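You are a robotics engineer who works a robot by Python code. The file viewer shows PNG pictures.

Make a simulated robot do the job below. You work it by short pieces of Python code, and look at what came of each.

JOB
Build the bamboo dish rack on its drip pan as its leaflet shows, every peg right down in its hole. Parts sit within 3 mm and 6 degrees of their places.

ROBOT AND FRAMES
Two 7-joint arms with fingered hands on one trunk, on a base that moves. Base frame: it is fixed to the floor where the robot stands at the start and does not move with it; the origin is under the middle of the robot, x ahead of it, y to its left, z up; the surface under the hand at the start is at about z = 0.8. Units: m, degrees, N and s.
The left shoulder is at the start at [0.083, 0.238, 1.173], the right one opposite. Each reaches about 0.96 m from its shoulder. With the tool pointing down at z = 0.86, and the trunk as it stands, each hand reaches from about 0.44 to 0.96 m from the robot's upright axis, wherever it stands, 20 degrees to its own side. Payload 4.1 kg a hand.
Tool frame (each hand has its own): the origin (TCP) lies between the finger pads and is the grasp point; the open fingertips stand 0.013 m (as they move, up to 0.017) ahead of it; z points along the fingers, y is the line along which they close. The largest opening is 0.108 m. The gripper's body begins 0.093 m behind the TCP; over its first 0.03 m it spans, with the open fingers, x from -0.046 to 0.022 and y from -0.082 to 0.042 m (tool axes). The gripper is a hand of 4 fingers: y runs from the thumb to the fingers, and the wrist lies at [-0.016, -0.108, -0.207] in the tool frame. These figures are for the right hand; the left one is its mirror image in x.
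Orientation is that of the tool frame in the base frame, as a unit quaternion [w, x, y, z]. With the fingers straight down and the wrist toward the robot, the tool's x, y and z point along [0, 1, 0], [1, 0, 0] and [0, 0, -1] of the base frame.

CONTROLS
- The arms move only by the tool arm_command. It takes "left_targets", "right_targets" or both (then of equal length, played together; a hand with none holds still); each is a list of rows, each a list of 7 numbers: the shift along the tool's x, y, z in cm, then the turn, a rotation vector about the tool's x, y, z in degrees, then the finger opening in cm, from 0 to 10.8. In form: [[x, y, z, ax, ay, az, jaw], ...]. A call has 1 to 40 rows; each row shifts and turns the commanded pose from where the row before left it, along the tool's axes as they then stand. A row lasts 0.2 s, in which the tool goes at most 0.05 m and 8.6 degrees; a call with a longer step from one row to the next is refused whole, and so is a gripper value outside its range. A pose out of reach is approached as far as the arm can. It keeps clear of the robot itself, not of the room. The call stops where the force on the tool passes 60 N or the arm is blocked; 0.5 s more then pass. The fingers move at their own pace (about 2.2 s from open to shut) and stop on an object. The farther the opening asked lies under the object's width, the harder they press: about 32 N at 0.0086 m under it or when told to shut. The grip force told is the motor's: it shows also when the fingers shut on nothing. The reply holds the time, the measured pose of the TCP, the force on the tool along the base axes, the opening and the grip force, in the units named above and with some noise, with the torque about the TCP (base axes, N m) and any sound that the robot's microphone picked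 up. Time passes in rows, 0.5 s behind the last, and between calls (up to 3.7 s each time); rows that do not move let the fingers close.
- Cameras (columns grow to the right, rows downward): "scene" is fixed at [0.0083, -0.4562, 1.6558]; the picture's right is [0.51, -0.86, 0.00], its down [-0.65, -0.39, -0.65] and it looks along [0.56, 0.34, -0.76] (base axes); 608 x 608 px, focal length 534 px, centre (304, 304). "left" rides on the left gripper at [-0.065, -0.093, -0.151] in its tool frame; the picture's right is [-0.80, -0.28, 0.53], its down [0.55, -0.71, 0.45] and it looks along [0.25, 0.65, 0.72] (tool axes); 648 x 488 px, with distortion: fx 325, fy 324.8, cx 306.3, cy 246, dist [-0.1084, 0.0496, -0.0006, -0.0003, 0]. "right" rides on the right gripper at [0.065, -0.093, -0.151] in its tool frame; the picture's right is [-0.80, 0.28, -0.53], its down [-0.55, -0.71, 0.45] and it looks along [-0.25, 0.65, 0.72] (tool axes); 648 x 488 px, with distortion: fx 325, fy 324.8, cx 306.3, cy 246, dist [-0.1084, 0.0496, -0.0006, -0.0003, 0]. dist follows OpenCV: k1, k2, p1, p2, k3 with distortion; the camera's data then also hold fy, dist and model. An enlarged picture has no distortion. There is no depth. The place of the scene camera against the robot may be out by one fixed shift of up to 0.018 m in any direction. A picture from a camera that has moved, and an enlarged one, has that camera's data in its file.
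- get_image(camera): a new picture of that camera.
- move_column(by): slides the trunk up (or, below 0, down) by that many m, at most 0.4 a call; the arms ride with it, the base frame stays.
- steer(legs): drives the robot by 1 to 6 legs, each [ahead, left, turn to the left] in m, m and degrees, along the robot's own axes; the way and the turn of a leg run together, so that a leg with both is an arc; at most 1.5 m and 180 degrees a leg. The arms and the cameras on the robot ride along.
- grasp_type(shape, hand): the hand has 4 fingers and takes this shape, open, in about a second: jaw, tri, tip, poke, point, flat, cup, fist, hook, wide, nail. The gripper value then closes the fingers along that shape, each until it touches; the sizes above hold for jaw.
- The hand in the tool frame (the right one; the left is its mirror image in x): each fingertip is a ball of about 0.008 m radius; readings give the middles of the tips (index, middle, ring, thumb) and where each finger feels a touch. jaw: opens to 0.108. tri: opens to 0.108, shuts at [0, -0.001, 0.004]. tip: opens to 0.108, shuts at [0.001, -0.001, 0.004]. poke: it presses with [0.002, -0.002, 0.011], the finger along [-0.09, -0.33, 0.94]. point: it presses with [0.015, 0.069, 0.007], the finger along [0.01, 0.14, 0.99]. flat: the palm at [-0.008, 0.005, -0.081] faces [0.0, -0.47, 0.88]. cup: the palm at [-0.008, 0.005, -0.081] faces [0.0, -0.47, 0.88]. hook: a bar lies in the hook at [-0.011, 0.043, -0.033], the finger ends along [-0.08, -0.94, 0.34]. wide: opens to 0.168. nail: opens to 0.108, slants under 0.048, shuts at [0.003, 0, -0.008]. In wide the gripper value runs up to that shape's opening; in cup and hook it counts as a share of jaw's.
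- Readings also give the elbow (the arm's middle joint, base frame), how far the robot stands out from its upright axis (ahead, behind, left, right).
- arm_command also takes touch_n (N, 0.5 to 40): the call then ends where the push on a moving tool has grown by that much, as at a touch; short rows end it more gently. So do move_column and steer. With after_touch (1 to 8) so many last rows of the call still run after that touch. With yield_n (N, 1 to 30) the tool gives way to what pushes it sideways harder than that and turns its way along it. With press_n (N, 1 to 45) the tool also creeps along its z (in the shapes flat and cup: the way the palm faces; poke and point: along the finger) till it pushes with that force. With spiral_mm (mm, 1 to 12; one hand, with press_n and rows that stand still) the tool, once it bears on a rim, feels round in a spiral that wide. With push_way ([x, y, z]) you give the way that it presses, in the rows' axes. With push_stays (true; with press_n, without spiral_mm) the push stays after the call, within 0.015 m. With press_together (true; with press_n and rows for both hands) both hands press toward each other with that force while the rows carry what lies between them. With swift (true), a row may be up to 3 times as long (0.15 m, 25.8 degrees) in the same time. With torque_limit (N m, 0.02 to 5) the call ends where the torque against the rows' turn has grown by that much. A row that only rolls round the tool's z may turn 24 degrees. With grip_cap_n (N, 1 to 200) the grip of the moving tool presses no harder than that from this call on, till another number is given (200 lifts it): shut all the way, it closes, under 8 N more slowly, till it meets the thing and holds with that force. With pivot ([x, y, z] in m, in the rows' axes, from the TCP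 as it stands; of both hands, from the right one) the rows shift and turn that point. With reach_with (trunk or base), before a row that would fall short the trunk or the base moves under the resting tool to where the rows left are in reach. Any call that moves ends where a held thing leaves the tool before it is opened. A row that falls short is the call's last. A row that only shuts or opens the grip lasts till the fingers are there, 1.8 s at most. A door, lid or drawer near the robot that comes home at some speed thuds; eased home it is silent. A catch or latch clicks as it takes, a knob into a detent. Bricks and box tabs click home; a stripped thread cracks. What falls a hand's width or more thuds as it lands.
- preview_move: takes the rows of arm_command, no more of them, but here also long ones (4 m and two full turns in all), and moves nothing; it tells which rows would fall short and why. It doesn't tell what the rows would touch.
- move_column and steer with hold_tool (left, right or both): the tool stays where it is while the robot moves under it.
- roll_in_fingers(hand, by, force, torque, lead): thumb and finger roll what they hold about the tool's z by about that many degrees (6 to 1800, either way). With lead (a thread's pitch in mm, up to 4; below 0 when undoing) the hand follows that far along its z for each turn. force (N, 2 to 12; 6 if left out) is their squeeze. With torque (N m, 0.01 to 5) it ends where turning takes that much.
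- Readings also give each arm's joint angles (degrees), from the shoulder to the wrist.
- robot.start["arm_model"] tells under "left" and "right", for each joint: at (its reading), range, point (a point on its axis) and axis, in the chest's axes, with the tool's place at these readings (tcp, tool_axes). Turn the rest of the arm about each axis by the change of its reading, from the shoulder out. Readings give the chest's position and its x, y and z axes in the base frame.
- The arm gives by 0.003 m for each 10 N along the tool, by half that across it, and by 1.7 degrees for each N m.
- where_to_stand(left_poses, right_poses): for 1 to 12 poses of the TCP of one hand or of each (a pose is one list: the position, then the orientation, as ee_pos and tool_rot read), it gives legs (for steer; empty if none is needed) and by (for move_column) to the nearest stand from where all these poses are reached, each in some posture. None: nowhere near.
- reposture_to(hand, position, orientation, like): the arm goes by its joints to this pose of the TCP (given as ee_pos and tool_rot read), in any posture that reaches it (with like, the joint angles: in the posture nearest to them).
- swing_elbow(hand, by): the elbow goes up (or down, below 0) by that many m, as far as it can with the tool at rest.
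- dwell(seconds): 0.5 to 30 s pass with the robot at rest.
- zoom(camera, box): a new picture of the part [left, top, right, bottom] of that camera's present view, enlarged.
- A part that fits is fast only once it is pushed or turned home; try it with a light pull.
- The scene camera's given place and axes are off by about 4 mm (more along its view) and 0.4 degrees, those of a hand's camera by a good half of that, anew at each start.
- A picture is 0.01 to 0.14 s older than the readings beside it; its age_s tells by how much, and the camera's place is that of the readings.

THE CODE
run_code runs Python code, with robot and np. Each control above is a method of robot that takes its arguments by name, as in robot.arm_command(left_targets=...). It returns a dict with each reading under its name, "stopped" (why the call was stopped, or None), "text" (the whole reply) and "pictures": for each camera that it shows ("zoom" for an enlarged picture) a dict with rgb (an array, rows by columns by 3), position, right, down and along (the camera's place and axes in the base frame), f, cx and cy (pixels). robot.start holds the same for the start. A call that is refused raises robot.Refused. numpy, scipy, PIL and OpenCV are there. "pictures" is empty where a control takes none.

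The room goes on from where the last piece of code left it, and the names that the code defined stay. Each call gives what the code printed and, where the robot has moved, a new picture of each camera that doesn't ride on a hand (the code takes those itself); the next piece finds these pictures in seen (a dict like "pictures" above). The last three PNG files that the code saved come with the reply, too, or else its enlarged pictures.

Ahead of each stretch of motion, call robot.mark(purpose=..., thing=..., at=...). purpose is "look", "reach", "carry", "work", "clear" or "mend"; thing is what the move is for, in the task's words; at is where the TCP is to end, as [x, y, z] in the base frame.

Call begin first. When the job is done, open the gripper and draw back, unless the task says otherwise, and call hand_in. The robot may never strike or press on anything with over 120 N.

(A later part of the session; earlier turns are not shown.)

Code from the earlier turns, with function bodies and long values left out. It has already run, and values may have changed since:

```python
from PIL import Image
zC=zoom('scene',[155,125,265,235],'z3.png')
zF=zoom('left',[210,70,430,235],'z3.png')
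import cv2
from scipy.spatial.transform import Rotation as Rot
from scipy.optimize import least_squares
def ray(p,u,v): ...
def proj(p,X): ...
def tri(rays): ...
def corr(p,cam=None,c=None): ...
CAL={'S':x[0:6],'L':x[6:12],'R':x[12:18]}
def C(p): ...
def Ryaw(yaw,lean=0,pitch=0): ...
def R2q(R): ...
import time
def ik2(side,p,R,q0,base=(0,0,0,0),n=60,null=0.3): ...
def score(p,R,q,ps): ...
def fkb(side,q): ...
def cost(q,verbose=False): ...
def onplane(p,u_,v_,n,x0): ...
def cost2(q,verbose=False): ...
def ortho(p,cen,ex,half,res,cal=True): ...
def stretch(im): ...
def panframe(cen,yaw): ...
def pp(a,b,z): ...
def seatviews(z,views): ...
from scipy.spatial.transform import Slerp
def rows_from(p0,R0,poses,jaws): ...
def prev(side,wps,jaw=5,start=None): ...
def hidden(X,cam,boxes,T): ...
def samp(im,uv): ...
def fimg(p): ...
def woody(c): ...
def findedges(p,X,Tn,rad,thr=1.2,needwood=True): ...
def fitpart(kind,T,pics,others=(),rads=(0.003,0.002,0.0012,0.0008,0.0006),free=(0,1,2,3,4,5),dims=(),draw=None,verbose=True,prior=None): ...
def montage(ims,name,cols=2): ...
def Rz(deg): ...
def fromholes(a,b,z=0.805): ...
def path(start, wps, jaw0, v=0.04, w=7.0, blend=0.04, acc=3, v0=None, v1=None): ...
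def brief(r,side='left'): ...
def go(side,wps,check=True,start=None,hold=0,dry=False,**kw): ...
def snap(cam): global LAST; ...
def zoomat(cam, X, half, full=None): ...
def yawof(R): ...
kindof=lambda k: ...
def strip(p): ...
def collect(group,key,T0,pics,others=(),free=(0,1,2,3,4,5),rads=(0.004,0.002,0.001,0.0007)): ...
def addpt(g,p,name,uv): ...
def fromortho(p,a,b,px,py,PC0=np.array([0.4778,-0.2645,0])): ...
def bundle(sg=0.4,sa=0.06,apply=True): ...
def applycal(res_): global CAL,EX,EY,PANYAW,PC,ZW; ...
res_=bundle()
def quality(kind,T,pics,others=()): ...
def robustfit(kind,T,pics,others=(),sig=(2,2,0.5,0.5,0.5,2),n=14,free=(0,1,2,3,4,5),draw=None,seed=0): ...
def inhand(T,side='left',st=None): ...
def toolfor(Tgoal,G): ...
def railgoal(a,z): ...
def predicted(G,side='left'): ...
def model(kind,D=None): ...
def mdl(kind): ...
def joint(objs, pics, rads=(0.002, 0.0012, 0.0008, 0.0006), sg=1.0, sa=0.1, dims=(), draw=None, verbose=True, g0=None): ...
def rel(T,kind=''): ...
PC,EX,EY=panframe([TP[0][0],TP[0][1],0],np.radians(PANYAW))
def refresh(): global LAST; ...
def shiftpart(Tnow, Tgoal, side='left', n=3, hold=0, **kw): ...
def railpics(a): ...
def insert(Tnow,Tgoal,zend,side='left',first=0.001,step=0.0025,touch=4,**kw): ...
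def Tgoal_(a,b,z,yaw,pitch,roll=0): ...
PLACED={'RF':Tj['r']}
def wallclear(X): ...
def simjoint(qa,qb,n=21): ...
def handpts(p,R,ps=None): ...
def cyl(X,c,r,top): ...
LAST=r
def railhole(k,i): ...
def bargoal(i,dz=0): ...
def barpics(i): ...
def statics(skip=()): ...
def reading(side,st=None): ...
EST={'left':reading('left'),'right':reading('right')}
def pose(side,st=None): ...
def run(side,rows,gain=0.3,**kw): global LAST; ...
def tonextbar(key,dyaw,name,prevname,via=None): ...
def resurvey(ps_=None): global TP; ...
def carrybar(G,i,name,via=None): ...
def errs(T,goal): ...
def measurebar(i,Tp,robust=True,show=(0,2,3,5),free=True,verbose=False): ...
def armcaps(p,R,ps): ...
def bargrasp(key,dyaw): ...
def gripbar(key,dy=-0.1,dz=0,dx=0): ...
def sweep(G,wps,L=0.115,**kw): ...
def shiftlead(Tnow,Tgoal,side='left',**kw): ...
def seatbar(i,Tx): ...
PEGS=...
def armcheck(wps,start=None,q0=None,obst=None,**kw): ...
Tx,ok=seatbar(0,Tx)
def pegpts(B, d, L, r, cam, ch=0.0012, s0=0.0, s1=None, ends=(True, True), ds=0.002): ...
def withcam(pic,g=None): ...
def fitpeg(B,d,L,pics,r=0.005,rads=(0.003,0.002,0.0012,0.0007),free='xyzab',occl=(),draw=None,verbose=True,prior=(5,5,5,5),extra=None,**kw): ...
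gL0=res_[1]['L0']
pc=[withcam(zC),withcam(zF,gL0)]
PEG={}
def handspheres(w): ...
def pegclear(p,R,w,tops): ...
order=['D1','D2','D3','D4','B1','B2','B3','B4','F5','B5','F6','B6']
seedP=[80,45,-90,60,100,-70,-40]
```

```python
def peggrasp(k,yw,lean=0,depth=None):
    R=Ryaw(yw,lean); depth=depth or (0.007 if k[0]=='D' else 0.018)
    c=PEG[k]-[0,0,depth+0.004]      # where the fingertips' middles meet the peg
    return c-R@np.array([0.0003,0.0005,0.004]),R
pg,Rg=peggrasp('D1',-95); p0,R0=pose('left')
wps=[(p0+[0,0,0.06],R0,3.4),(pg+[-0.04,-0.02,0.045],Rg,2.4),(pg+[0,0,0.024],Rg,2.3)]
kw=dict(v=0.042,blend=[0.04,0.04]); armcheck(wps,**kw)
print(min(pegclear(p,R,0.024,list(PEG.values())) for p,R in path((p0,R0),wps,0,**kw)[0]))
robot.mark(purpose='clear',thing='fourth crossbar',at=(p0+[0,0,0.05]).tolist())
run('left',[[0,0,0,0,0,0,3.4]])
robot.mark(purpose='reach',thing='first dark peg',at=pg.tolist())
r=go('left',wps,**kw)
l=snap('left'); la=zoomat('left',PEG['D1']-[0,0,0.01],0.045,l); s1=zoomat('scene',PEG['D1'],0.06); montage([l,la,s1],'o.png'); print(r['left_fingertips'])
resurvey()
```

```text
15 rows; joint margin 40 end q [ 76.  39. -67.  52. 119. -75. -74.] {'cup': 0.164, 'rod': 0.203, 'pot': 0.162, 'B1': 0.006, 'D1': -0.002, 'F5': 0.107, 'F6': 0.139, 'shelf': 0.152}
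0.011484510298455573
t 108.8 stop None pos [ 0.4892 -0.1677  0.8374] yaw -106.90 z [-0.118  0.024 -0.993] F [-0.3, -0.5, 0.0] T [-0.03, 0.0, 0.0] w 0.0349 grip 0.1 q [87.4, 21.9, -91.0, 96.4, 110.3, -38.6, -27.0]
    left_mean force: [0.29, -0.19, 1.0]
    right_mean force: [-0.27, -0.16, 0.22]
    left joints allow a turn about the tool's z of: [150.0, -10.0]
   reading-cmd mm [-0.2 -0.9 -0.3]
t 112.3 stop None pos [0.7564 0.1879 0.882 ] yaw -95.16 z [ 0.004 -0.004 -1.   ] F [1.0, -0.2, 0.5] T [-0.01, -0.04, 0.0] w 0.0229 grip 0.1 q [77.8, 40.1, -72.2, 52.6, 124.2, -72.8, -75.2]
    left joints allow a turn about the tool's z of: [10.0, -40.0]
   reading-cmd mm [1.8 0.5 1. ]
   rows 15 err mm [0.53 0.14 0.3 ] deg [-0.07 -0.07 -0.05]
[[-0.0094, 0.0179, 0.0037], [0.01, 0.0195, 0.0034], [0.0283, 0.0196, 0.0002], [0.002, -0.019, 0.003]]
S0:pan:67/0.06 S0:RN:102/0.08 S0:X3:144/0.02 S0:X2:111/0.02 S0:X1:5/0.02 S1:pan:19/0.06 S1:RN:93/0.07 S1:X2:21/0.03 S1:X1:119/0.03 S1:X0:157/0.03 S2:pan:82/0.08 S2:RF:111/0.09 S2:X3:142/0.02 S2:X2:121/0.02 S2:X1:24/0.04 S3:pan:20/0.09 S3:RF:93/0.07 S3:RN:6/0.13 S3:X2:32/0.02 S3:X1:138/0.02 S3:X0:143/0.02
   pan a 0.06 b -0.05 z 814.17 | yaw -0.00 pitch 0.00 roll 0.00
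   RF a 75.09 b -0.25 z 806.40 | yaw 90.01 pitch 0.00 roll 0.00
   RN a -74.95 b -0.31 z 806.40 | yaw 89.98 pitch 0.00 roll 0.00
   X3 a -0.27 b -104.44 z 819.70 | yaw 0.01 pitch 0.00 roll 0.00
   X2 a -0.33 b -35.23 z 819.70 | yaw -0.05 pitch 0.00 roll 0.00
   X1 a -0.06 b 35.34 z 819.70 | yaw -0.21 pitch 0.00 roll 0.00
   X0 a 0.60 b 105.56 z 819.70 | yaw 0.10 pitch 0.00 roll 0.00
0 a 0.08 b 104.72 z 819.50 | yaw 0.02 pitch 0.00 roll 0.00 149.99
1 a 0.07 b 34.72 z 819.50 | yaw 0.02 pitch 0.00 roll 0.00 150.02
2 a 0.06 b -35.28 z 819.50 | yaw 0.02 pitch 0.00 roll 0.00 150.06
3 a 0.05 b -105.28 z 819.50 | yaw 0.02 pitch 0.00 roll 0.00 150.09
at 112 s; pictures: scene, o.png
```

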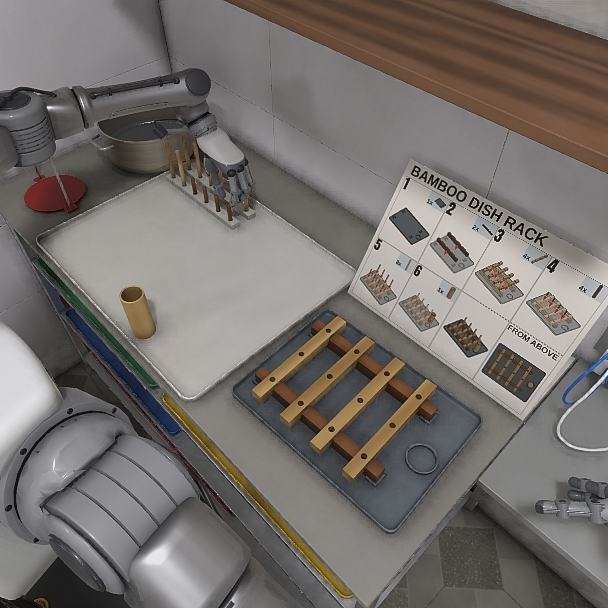

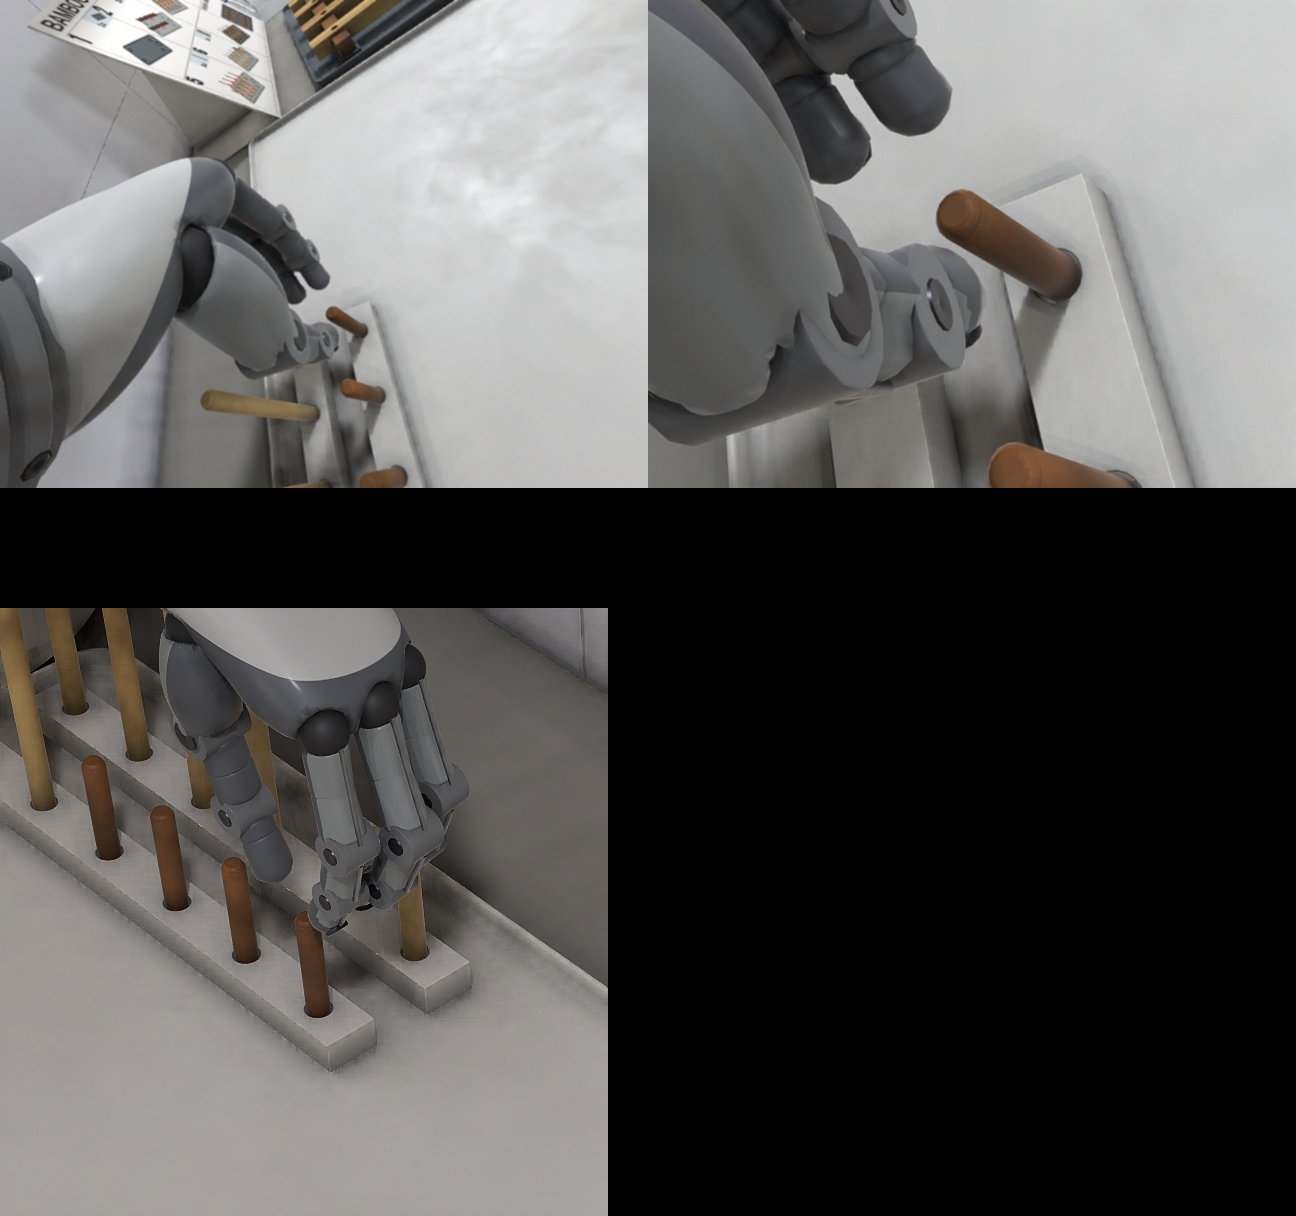

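```python
def locate(pics,keys,rads=(0.004,0.0025,0.0012,0.0007),draw=None):
    # true minus read place of the left camera, from standing pegs; shift in base axes
    qs=[withcam(p) for p in pics]; sh=np.zeros(3); z=np.array([0,0,1.])
    for rad in rads:
        obs=[]
        for q in qs:
            for k in keys:
                B=np.r_[PEG[k][:2],0.819]; X,Tn=pegpts(B,z,PEG[k][2]-0.819,0.00485,q['position']+sh,ends=(False,True),s0=0.003)
                X=np.r_[X,X[-11:],X[-11:]]; Tn=np.r_[Tn,Tn[-11:],Tn[-11:]]
                e,n,ok,sc,b=findedges(q,X-sh,Tn,rad,thr=1.5)
                if ok.sum()>4: obs.append((q,X[ok],e[ok],n[ok],sc[ok]))
        fs=max(0.12,rad*1e3/4)
        def f(x,raw=False):
            o=np.concatenate([np.sum((proj(q,X-x*1e-3)-e)*n,1)/sc*1e3 for q,X,e,n,sc in obs])
            return o if raw else np.r_[np.sign(o)*fs*np.sqrt(np.log1p((o/fs)**2))/0.3,x/2.0]
        s=least_squares(f,sh*1e3,max_nfev=10); sh=s.x*1e-3; raw=f(s.x,True)
    print('camera shift mm',(sh*1e3).round(2),'n',len(raw),'med %.2f'%np.median(np.abs(raw)))
    if draw:
        ims=[]
        for q in qs:
            im=np.ascontiguousarray(np.asarray(q['rgb']).astype(np.uint8)).copy(); p,R=reading('left')
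            for q2,X,*_ in obs:
                if q2 is q:
                    for a in proj(q,X-sh): cv2.circle(im,(int(round(a[0]*16)),int(round(a[1]*16))),10,(0,255,0),-1,cv2.LINE_AA,4)
            for t in LAST['left_fingertips']:
                X=p+R@t; a=proj(q,X); cv2.circle(im,(int(a[0]),int(a[1])),int(0.008*q['f']/((X-q['position'])@q['along'])),(255,0,0),1,cv2.LINE_AA)
            ims.append(im)
        montage(ims,draw)
    return sh
lb=zoomat('left',(PEG['D1']+PEG['D2'])/2-[-0.01,0,0.0],0.07,l)
sh=locate([la,lb,l],['D1','D2','D3','B3'],draw='o.png')
p,R=reading('left'); print('true tcp',p+sh,'est',pose('left')[0],'goal',pg)
im=np.ascontiguousarray(np.asarray(s1['rgb']).astype(np.uint8)).copy(); q=C(s1)
for t in LAST['left_fingertips']:
    X=p+sh+R@t; a=proj(q,X); cv2.circle(im,(int(a[0]),int(a[1])),int(0.008*q['f']/((X-q['position'])@q['along'])),(255,0,0),1,cv2.LINE_AA)
Image.fromarray(im[150:420,200:470]).resize((810,810),Image.LANCZOS).save('o2.png')
```

```text
camera shift mm [2.46 1.5  1.71] n 461 med 0.09
true tcp [0.7589 0.1894 0.8837] est [0.7552 0.1876 0.8813] goal [0.7546 0.1874 0.857 ]
at 112 s; pictures: o.png, o2.png
```

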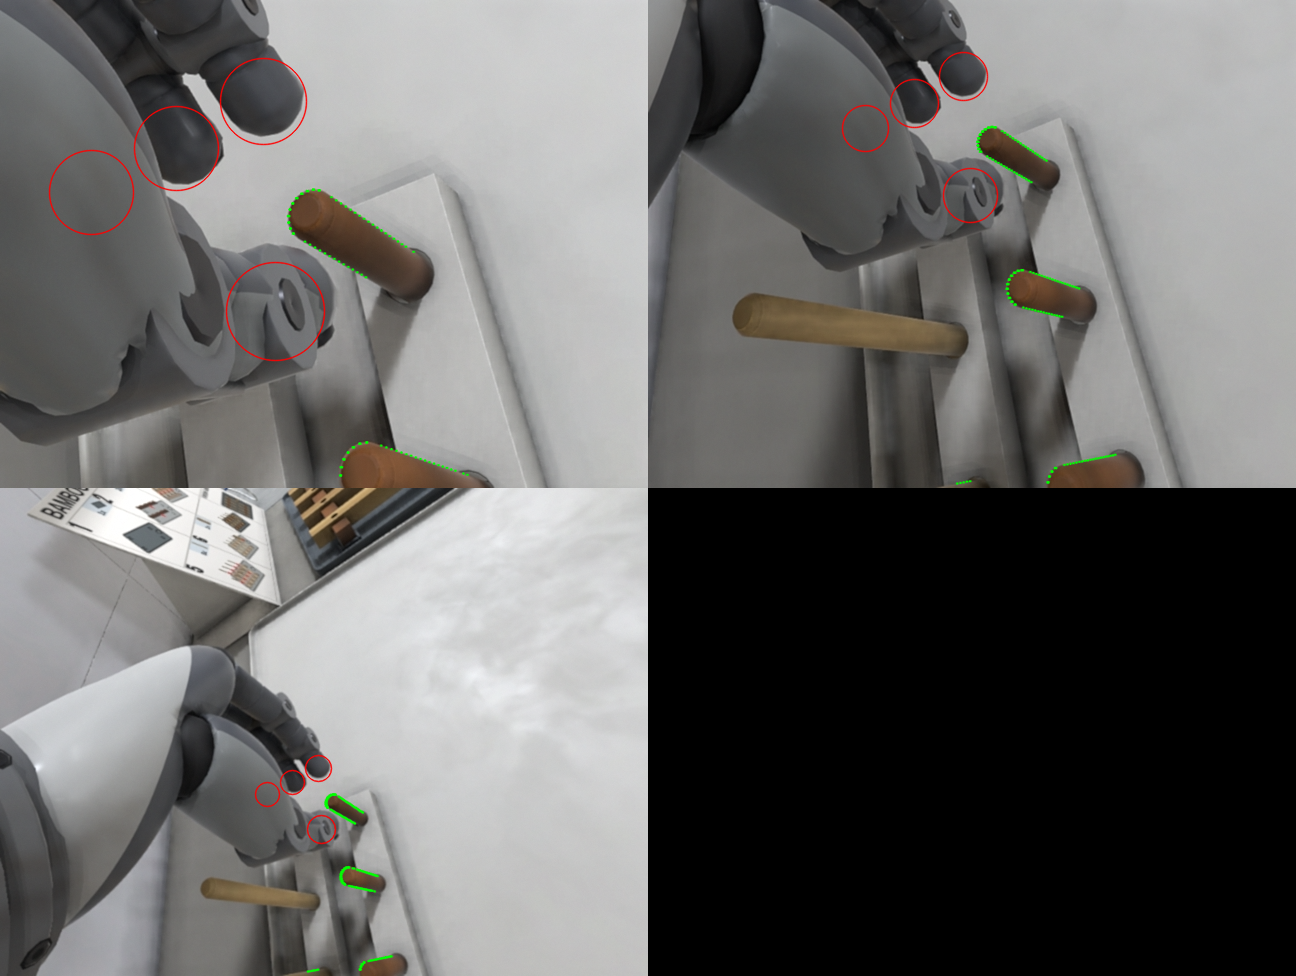

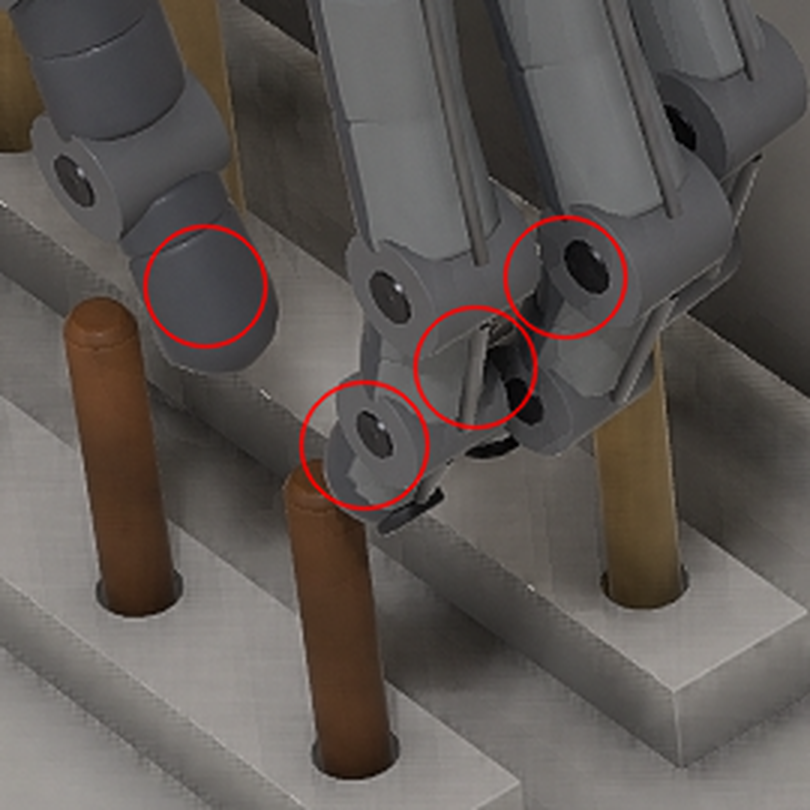

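```python
CAL['L']=CAL['L']+np.r_[np.array([-1.0,0.97,-2.93])*1e-3,0,0,0]
def anchor(k,keys,draw=None):
    l=snap('left'); la=zoomat('left',PEG[k]-[0,0,0.01],0.045,l); sh=locate([la,l],keys,draw=draw)
    p,R=reading('left'); print('true tcp',p+sh,'est',EST['left'][0]); EST['left']=(p+sh,EST['left'][1]); return l,la
anchor('D1',['D1','D2','D3','B3'])
p0,R0=pose('left')
r=go('left',[(np.r_[pg[:2],p0[2]-0.008],Rg,2.3),(pg,Rg,2.3)],v=0.012,acc=1,blend=0.004)
l,la=anchor('D1',['D1','D2','D3','B3'],draw='o.png'); print(pg)
```

```text
camera shift mm [ 1.62 -0.64 -0.4 ] n 284 med 0.09
true tcp [0.758  0.1873 0.8816] est [0.7552 0.1876 0.8813]
t 113.5 stop None pos [0.7526 0.1866 0.8573] yaw -95.27 z [ 0.002 -0.002 -1.   ] F [0.8, -0.3, -0.5] T [0.01, 0.0, -0.03] w 0.0244 grip 0.0 q [75.8, 38.9, -72.9, 51.7, 123.9, -71.0, -76.9]
    left joints allow a turn about the tool's z of: [10.0, -40.0]
   reading-cmd mm [-2.  -0.8  0.3]
   rows 4 err mm [-0.61 -0.25  0.09] deg [-0.04 -0.03 -0.08]
camera shift mm [ 0.81 -1.43 -1.2 ] n 246 med 0.10
true tcp [0.7534 0.1852 0.8561] est [0.754  0.1872 0.8571]
[0.7546 0.1874 0.857 ]
at 113 s; pictures: scene, o.png
```

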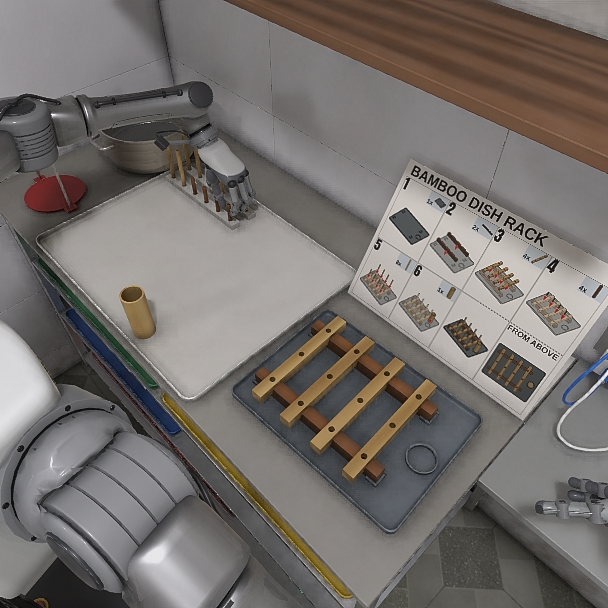

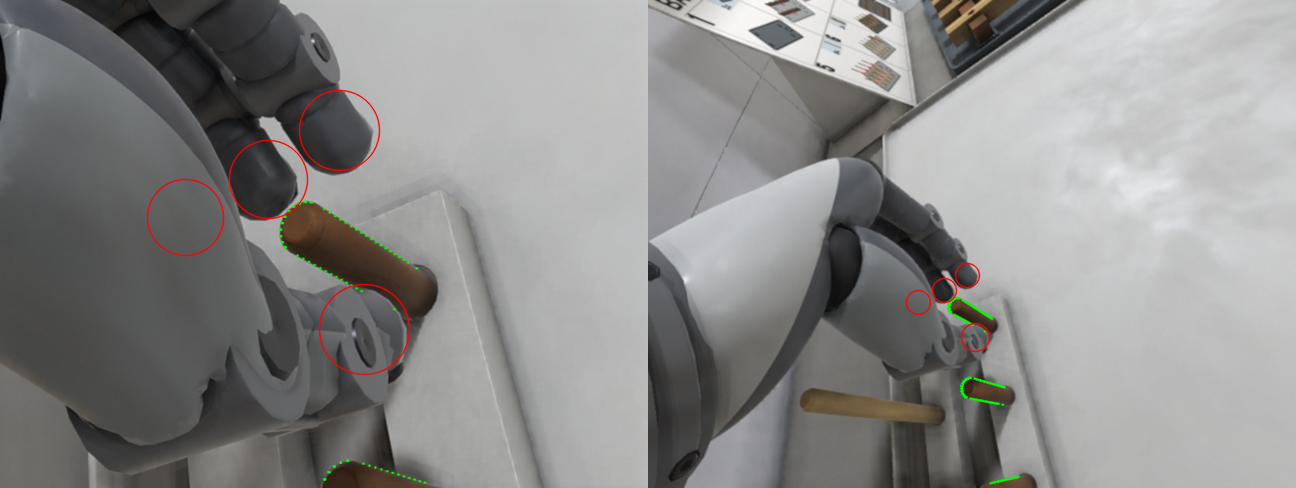

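```python
p0,R0=pose('left'); d=R0.T@np.array([0.0008,0.0013,0.0003])*100
r=run('left',[[*map(float,d),0,0,0,1.8],[0,0,0,0,0,0,0]],grip_cap_n=15); print(r['left_fingertips'])
l=snap('left'); la=zoomat('left',PEG['D1']-[0,0,0.015],0.04,l); s1=zoomat('scene',PEG['D1'],0.04); montage([la,s1],'o.png')
```

```text
t 115.4 stop None pos [0.7523 0.1891 0.8572] yaw -95.16 z [ 0.004 -0.002 -1.   ] F [-0.2, 0.5, 0.4] T [-0.02, -0.05, -0.03] w 0.001 grip 14.7 q [75.8, 39.0, -72.8, 51.6, 123.8, -71.1, -76.9]
    left_touch: [-, [0.0043, 0.0074, 0.0039], -, [-0.0019, -0.0015, 0.0028]]
    left joints allow a turn about the tool's z of: [10.0, -40.0]
   reading-cmd mm [-1.9  2.6  0.8]
[[-0.0091, 0.002, 0.0029], [0.0093, 0.011, 0.0054], [0.0276, 0.002, -0.0002], [-0.0019, -0.0058, 0.002]]
at 115 s; pictures: scene, o.png
```

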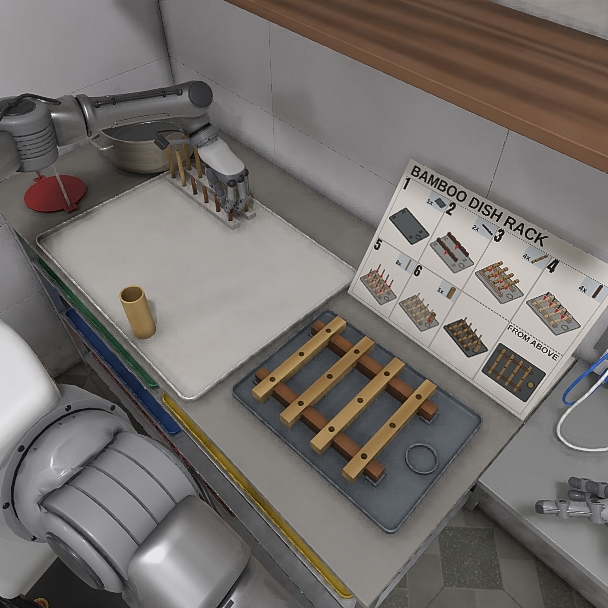

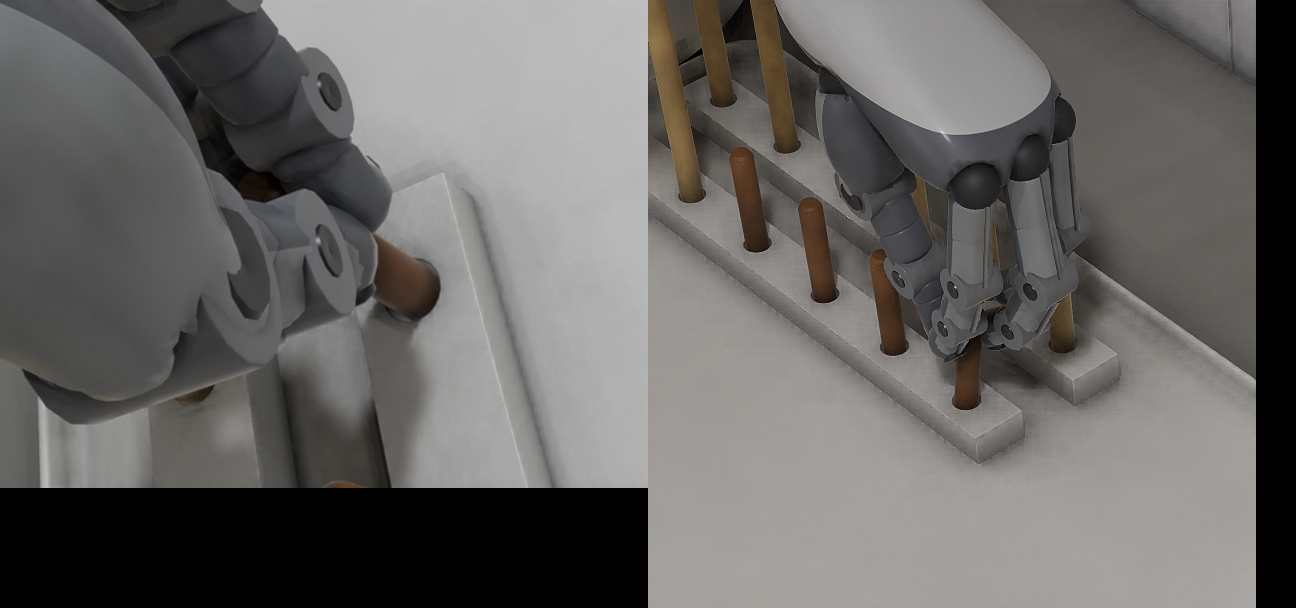

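```python
B,d,L,r_,_=fitpeg(np.r_[PEG['D1'][:2],0.819],[0,0,1.],0.02,[withcam(s1),withcam(la)],r=0.0048,free='xyab',ends=(False,False),s0=0.002,prior=(1,1,1,10))
robot.mark(purpose='carry',thing='first dark peg',at=pp(0,-0.105,0.865).tolist())
p0,R0=pose('left'); r=go('left',[(p0+[0,0,0.03],R0,0)],v=0.012,acc=1); print(r['left_fingertips'])
p,R=pose('left'); l=snap('left'); la=zoomat('left',p-[0,0,0.02],0.04,l); s1=zoomat('scene',p-[0,0,0.02],0.04); montage([la,s1],'o.png')
```

```text
peg [0.7544 0.1862 0.819 ] tilt [ 2.67 -5.15] r 4.80 L 20.0 [(0, 16, 0.11), (1, 8, 0.02)] 17
t 116.7 stop None pos [0.7542 0.1877 0.8876] yaw -95.16 z [ 0.004 -0.002 -1.   ] F [0.8, 0.1, -0.6] T [-0.01, -0.03, 0.01] w 0.0002 grip 10.5 q [77.4, 40.8, -72.0, 54.3, 123.7, -72.2, -74.4]
    left_touch: [-, [0.0069, 0.0069, 0.0043], -, [-0.001, -0.001, 0.0029]]
    left joints allow a turn about the tool's z of: [10.0, -40.0]
   reading-cmd mm [0.6 0.4 1. ]
   rows 4 err mm [0.17 0.13 0.29] deg [-0.02 -0.04 -0.02]
[[-0.0091, 0.002, 0.0029], [0.0099, 0.0103, 0.005], [0.0282, 0.0011, -0.0005], [-0.0019, -0.0058, 0.002]]
at 117 s; pictures: scene, o.png
```

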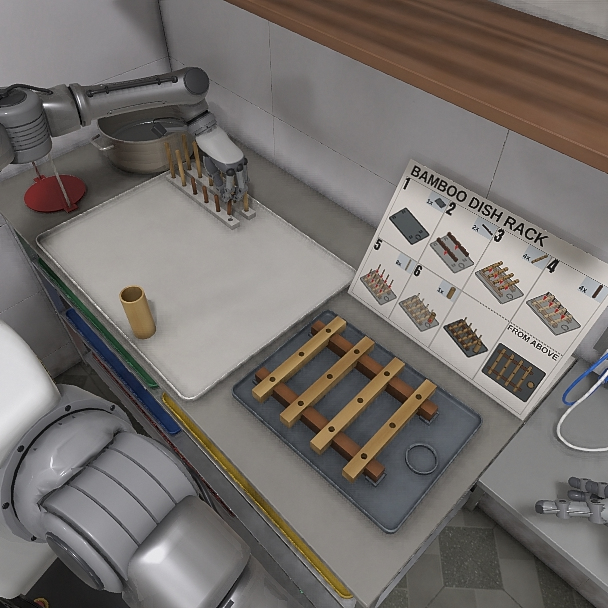

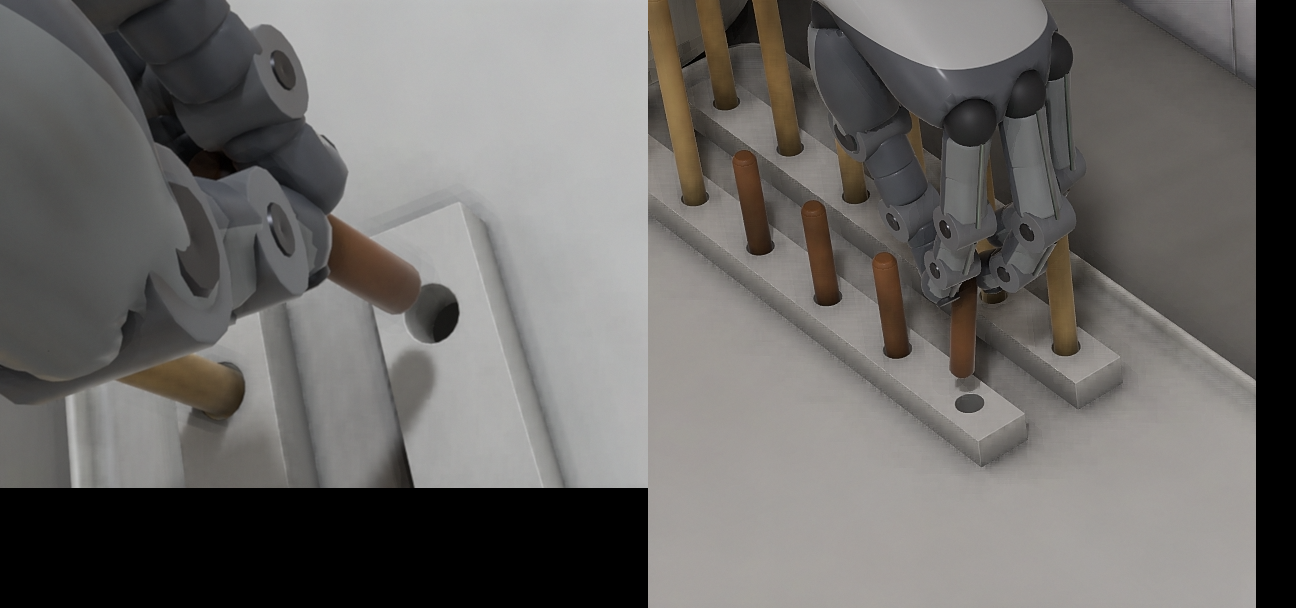

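```python
pc=[withcam(s1),withcam(la)]
X,e=tri([ray(pc[0],314,372),ray(pc[1],408,297)]); X2,e2=tri([ray(pc[0],317,305),ray(pc[1],330,245)]); print(X,e,X2,e2)
sh=locate([la,l],['D2','D3','B3']); print('true tcp',reading('left')[0]+sh,EST['left'][0])
q=withcam(la); q['position']=q['position']+sh; pc=[withcam(s1),q]
B,d,L,r_,_=fitpeg(X,np.array([0.05,-0.1,1])/np.linalg.norm([0.05,-0.1,1]),0.035,pc,r=0.0048,ends=(True,False),prior=(3,3,3,10),draw='o.png')
p,R=reading('left'); print('in tool',R.T@(B-p-sh),R.T@d)
```

```text
[0.7544 0.1884 0.8334] [0.0003818163294802778, 0.0003818163294801624] [0.756  0.1862 0.8646] [0.002556927229567809, 0.002556927229567554]
camera shift mm [ 0.07 -0.36 -0.77] n 99 med 0.08
true tcp [0.7543 0.1873 0.8868] [0.7538 0.1874 0.8869]
peg [0.7538 0.1874 0.8351] tilt [ 4.01 -6.34] r 4.80 L 35.0 [(0, 43, 0.1), (1, 24, 0.07)] 52
in tool [-0.0007 -0.0001  0.0517] [ 0.0837  0.1056 -0.9909]
at 117 s; pictures: o.png
```

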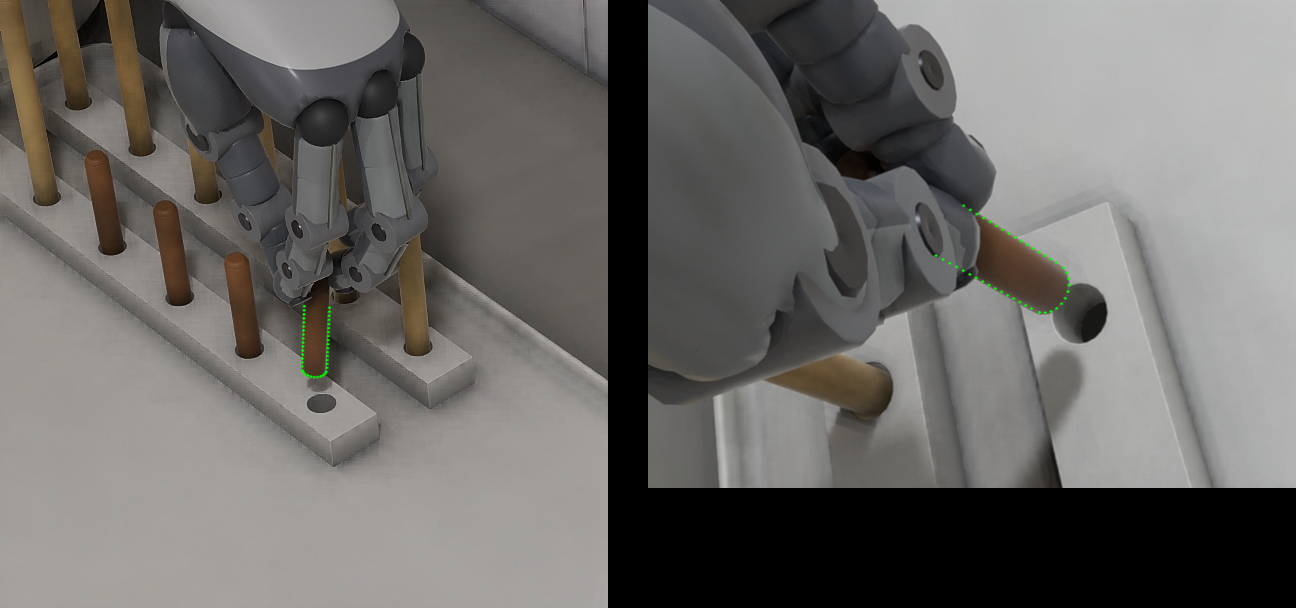

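```python
def holepos(i,j):   # j: -1 near, 0 middle, +1 far
    T=PLACED['X%d'%i]; s=np.sign(T[1][:,0]@EX); return T[0]+T[1]@np.array([s*j*0.075,0,0.0218])
def alignR(a,b):
    v=np.cross(a,b); s=np.linalg.norm(v); return np.eye(3) if s<1e-9 else Rot.from_rotvec(v/s*np.arctan2(s,a@b)).as_matrix()
UP=np.array([0,0,1.])
def pegtool(Gp,tip,R0):
    R=alignR(R0@Gp[1],UP)@R0; return tip-R@Gp[0],R
Gp=(R.T@(B-p-sh),R.T@d); hp=holepos(3,0)
pH,RH=pegtool(Gp,hp+[0,0,0.007],Ryaw(-85)); p0,R0=pose('left')
wps=[(p0+[-0.03,-0.04,0.035],R0,0),(pH+[0.01,0.02,0.035],RH,0),(pH,RH,0)]; kw=dict(v=0.04,blend=[0.03,0.035])
print(min(pegclear(p,R,0.01,[PEG[k] for k in order[1:]]) for p,R in path((p0,R0),wps,0,**kw)[0]))
r=go('left',wps,**kw); print(r['left_fingertips'])
def pegpics(hp,h=0.02):
    l=snap('left'); r=snap('right'); c=hp+[0,0,h]
    return [zoomat('scene',c,0.03),zoomat('right',c,0.03,r),zoomat('left',c,0.035,l),zoomat('right',hp,0.11,r),zoomat('left',hp,0.09,l)]
pics=pegpics(hp); montage(pics[:3]+[pics[4]],'o.png')
```

```text
0.014016616237728128
t 121.2 stop None pos [ 0.4464 -0.3662  0.899 ] yaw -85.30 z [ 0.086 -0.098 -0.991] F [-0.4, 0.4, 0.4] T [0.0, 0.01, 0.01] w 0.0 grip 15.4 q [92.8, 2.0, -90.3, 92.4, 54.5, -37.5, 42.0]
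    left_touch: [-, [0.0061, 0.006, 0.0036], -, [-0.0016, -0.0017, 0.0031]]
    left joints allow a turn about the tool's z of: [10.0, -80.0]
   reading-cmd mm [-1.2  0.7 -0.8]
   rows 20 err mm [-0.36  0.21 -0.24] deg [-0.    0.11 -0.02]
[[-0.0078, 0.0001, 0.0037], [0.0097, 0.0093, 0.0028], [0.0282, 0.0011, -0.0005], [-0.0008, -0.0074, 0.0027]]
at 121 s; pictures: scene, o.png
```

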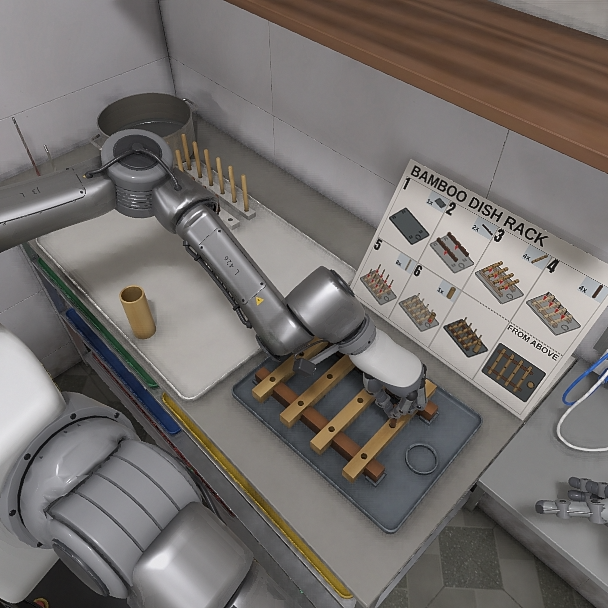

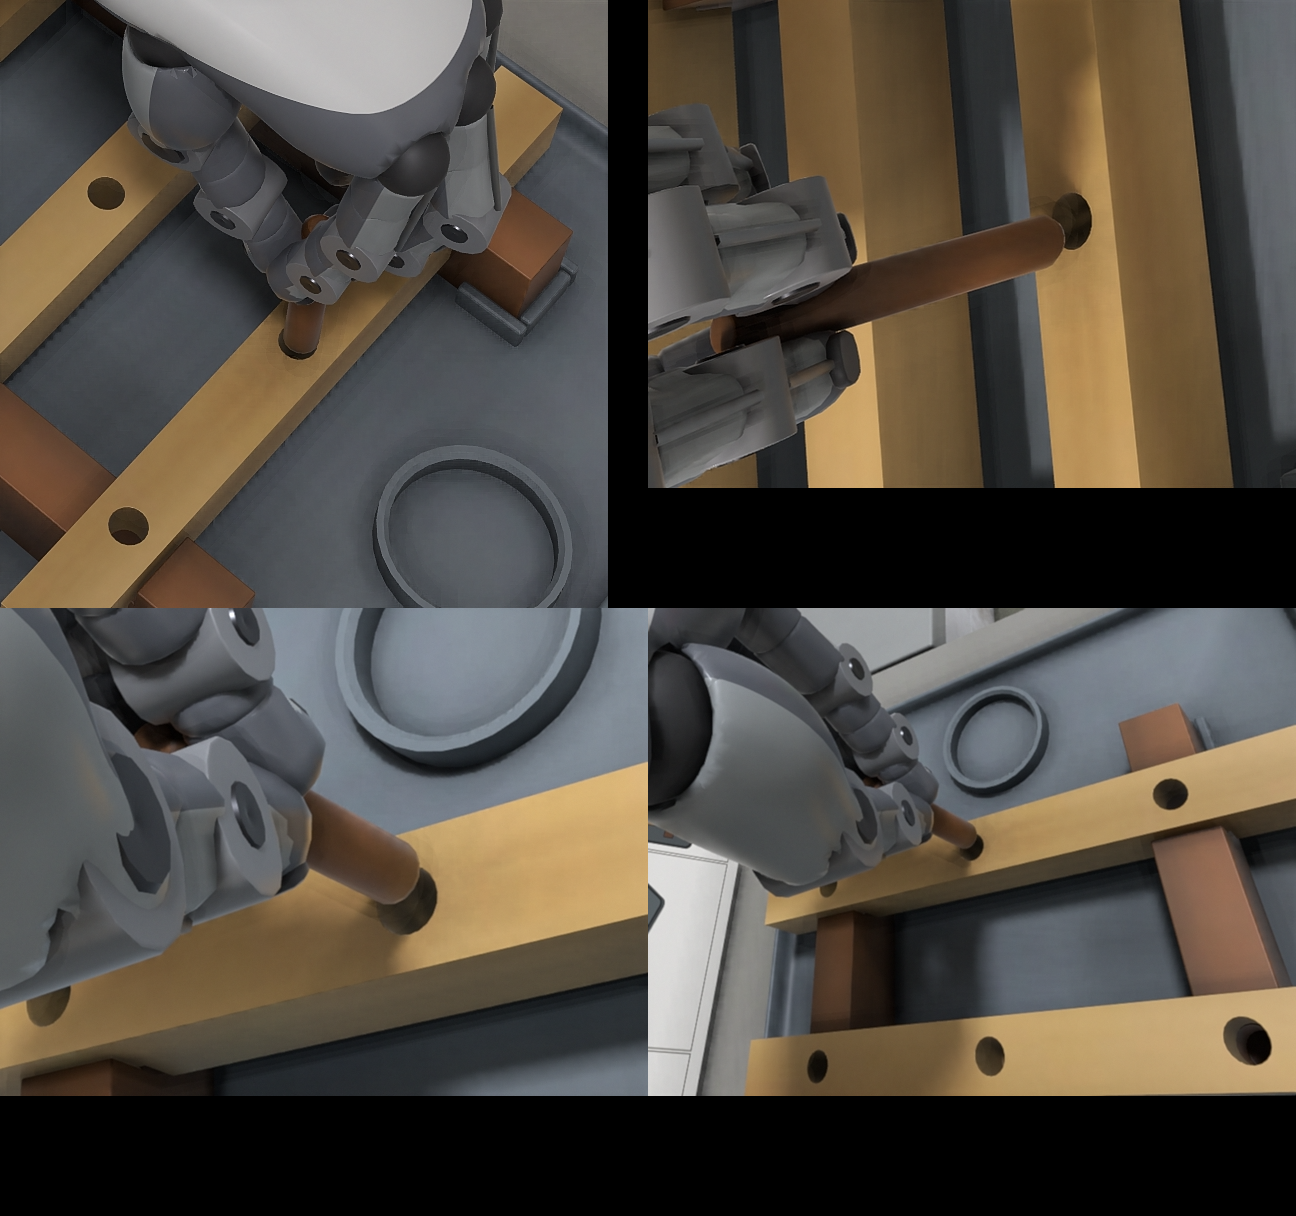

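```python
def anchored(pics):
    Tj,gp,_=joint(statics(),pics[1:],rads=(0.003,0.002,0.0012,0.0007),verbose=False,sg=1.2,sa=0.12)
    print('   cams',{g:(v[:3]*1e3).round(1).tolist() for g,v in gp.items() if g!='S'})
    return [withcam(p,gp[p['cam']]) for p in pics[:3]]
def measurepeg(hp,B0,d0,Lvis,n=8,sig=0.0015,draw='o.png',h=0.02,tip=True,s0=0.0):
    pics=pegpics(hp,h); pc=anchored(pics); occl=[(k0,T) for k0,T,_ in statics().values() if k0!='pan']; best=None; rng=np.random.default_rng(1)
    kw=dict(r=0.00485,ends=(tip,False),occl=occl,s0=s0,free='xyzab' if tip else 'xyab')
    for i in range(n):
        Bi=B0+rng.normal(size=3)*sig*(i>0)*[1,1,tip]; di=d0+np.r_[rng.normal(size=2)*0.025*(i>0),0]
        o=fitpeg(Bi,di/np.linalg.norm(di),Lvis,pc,verbose=False,**kw)
        if best is None or o[4]>best[4]: best=o
    B,d,_,_,sc=fitpeg(best[0],best[1],Lvis,pc,rads=(0.001,0.0007),draw=draw,**kw)
    print('   tip - hole mm (a,b,z)',np.array([(B-hp)@EX,(B-hp)@EY,(B-hp)[2]]).__mul__(1e3).round(2),'tilt (a,b)',np.degrees([d@EX,d@EY]).round(2))
    return B,d
p,R=pose('left'); t=time.time(); B,d=measurepeg(hp,p+R@Gp[0],R@Gp[1],0.036); print(time.time()-t)
```

```text
cams {'L': [-1.2, -0.7, 2.0], 'R': [0.6, 0.5, 0.6]}
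peg [ 0.4492 -0.3731  0.8478] tilt [0.22 3.74] r 4.85 L 36.0 [(0, 31, 0.05), (1, 43, 0.12), (2, 34, 0.06)] 85
   tip - hole mm (a,b,z) [-2.16 -1.72  6.25] tilt (a,b) [-0.58  3.71]
13.497257947921753
at 121 s; pictures: o.png
```

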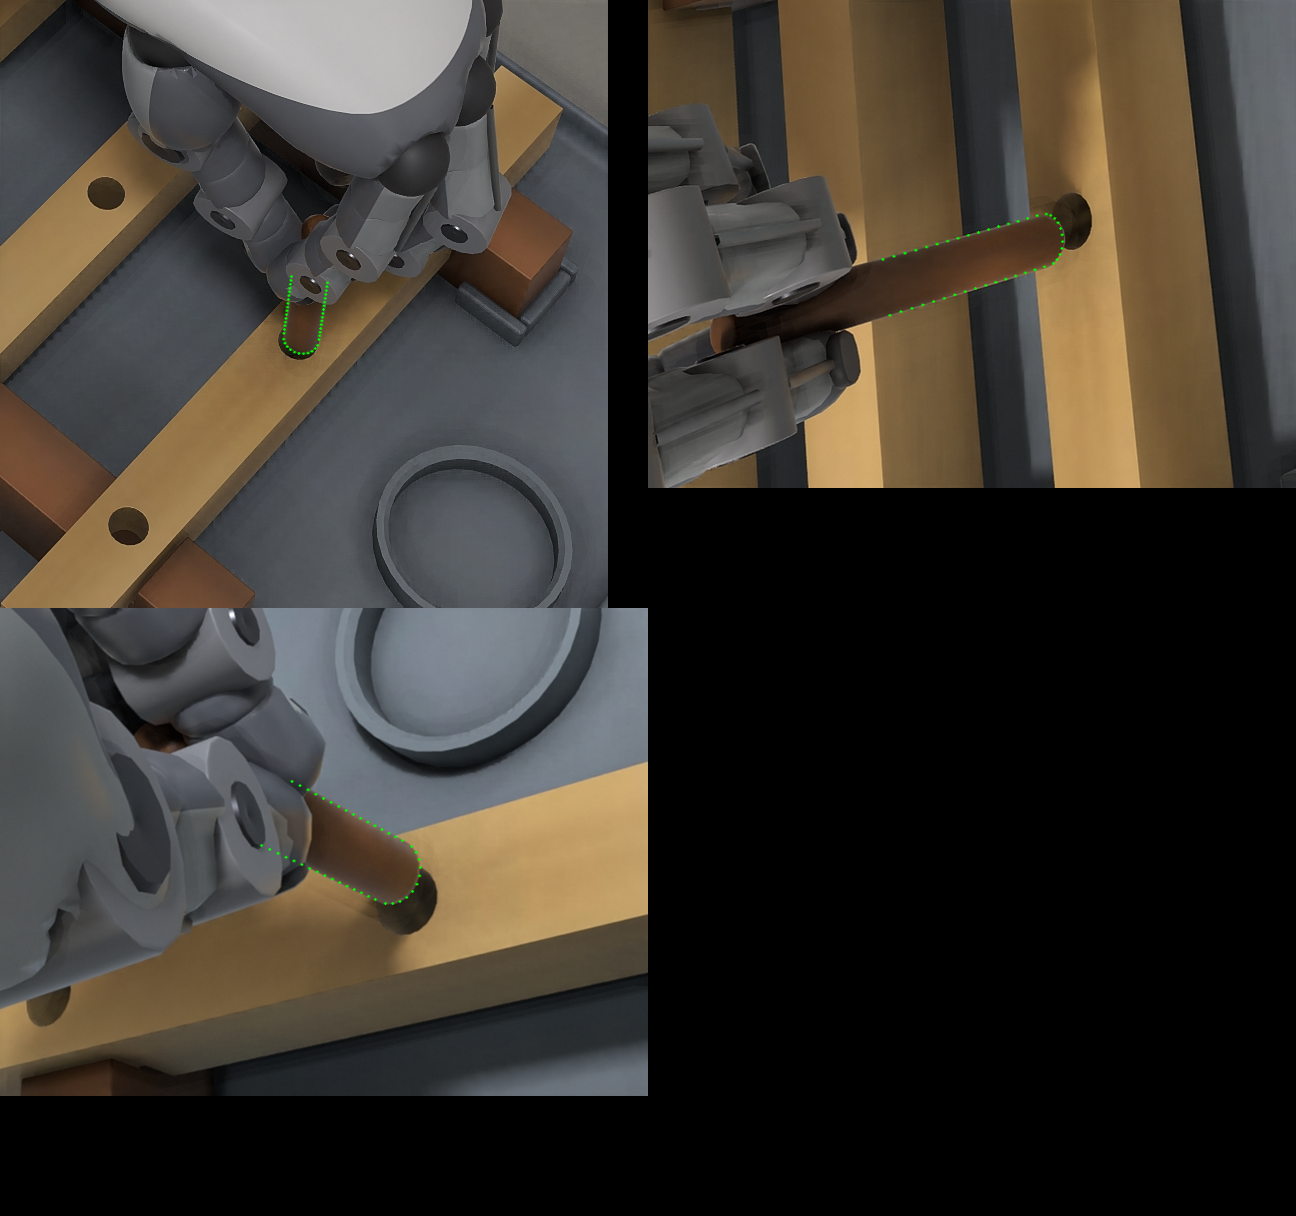

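```python
def peginsert(B,d,hp,depth,touch=8,step=0.004,hover=0.003,**kw):
    p0,R0=pose('left'); Gp=(R0.T@(B-p0),R0.T@d); p1,R1=pegtool(Gp,hp+[0,0,hover],R0); sl=Slerp([0,1],Rot.from_matrix([R0,R1]))
    ang=np.degrees(Rot.from_matrix(R1@R0.T).magnitude()); n=max(2,int(np.ceil(ang/3))); poses=[]
    for k in range(1,n+1):
        s=k/n; R=sl(s).as_matrix(); tip=B+(hp+[0,0,hover]-B)*np.array([s,s,s*s]); poses.append((tip-R@Gp[0],R))
    for z in np.linspace(0,depth+hover,int(np.ceil((depth+hover)/step))+1): poses.append((p1-[0,0,z],R1))
    r=run('left',rows_from(p0,R0,poses,[0]*len(poses)),touch_n=touch,**kw)
    p,R=reading('left'); print('   tip depth by reading mm',round((hp-(p+R@Gp[0]))[2]*1e3,1)); return Gp
Gp=peginsert(B,d,hp,0.022)
pics=pegpics(hp); montage(pics[:3],'o.png')
```

```text
t 123.7 stop None pos [ 0.4486 -0.3683  0.8739] yaw -85.29 z [ 0.097 -0.034 -0.995] F [0.9, 0.0, 6.2] T [-0.01, 0.02, 0.0] w 0.0 grip 14.5 q [94.3, -0.7, -93.1, 88.7, 57.9, -37.2, 40.2]
    left_touch: [-, [0.0063, 0.0058, 0.0041], -, [-0.0003, -0.0022, 0.0025]]
    left joints allow a turn about the tool's z of: [10.0, -80.0]
   reading-cmd mm [-0.9  0.6  2.3]
   tip depth by reading mm 19.7
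at 124 s; pictures: scene, o.png
```

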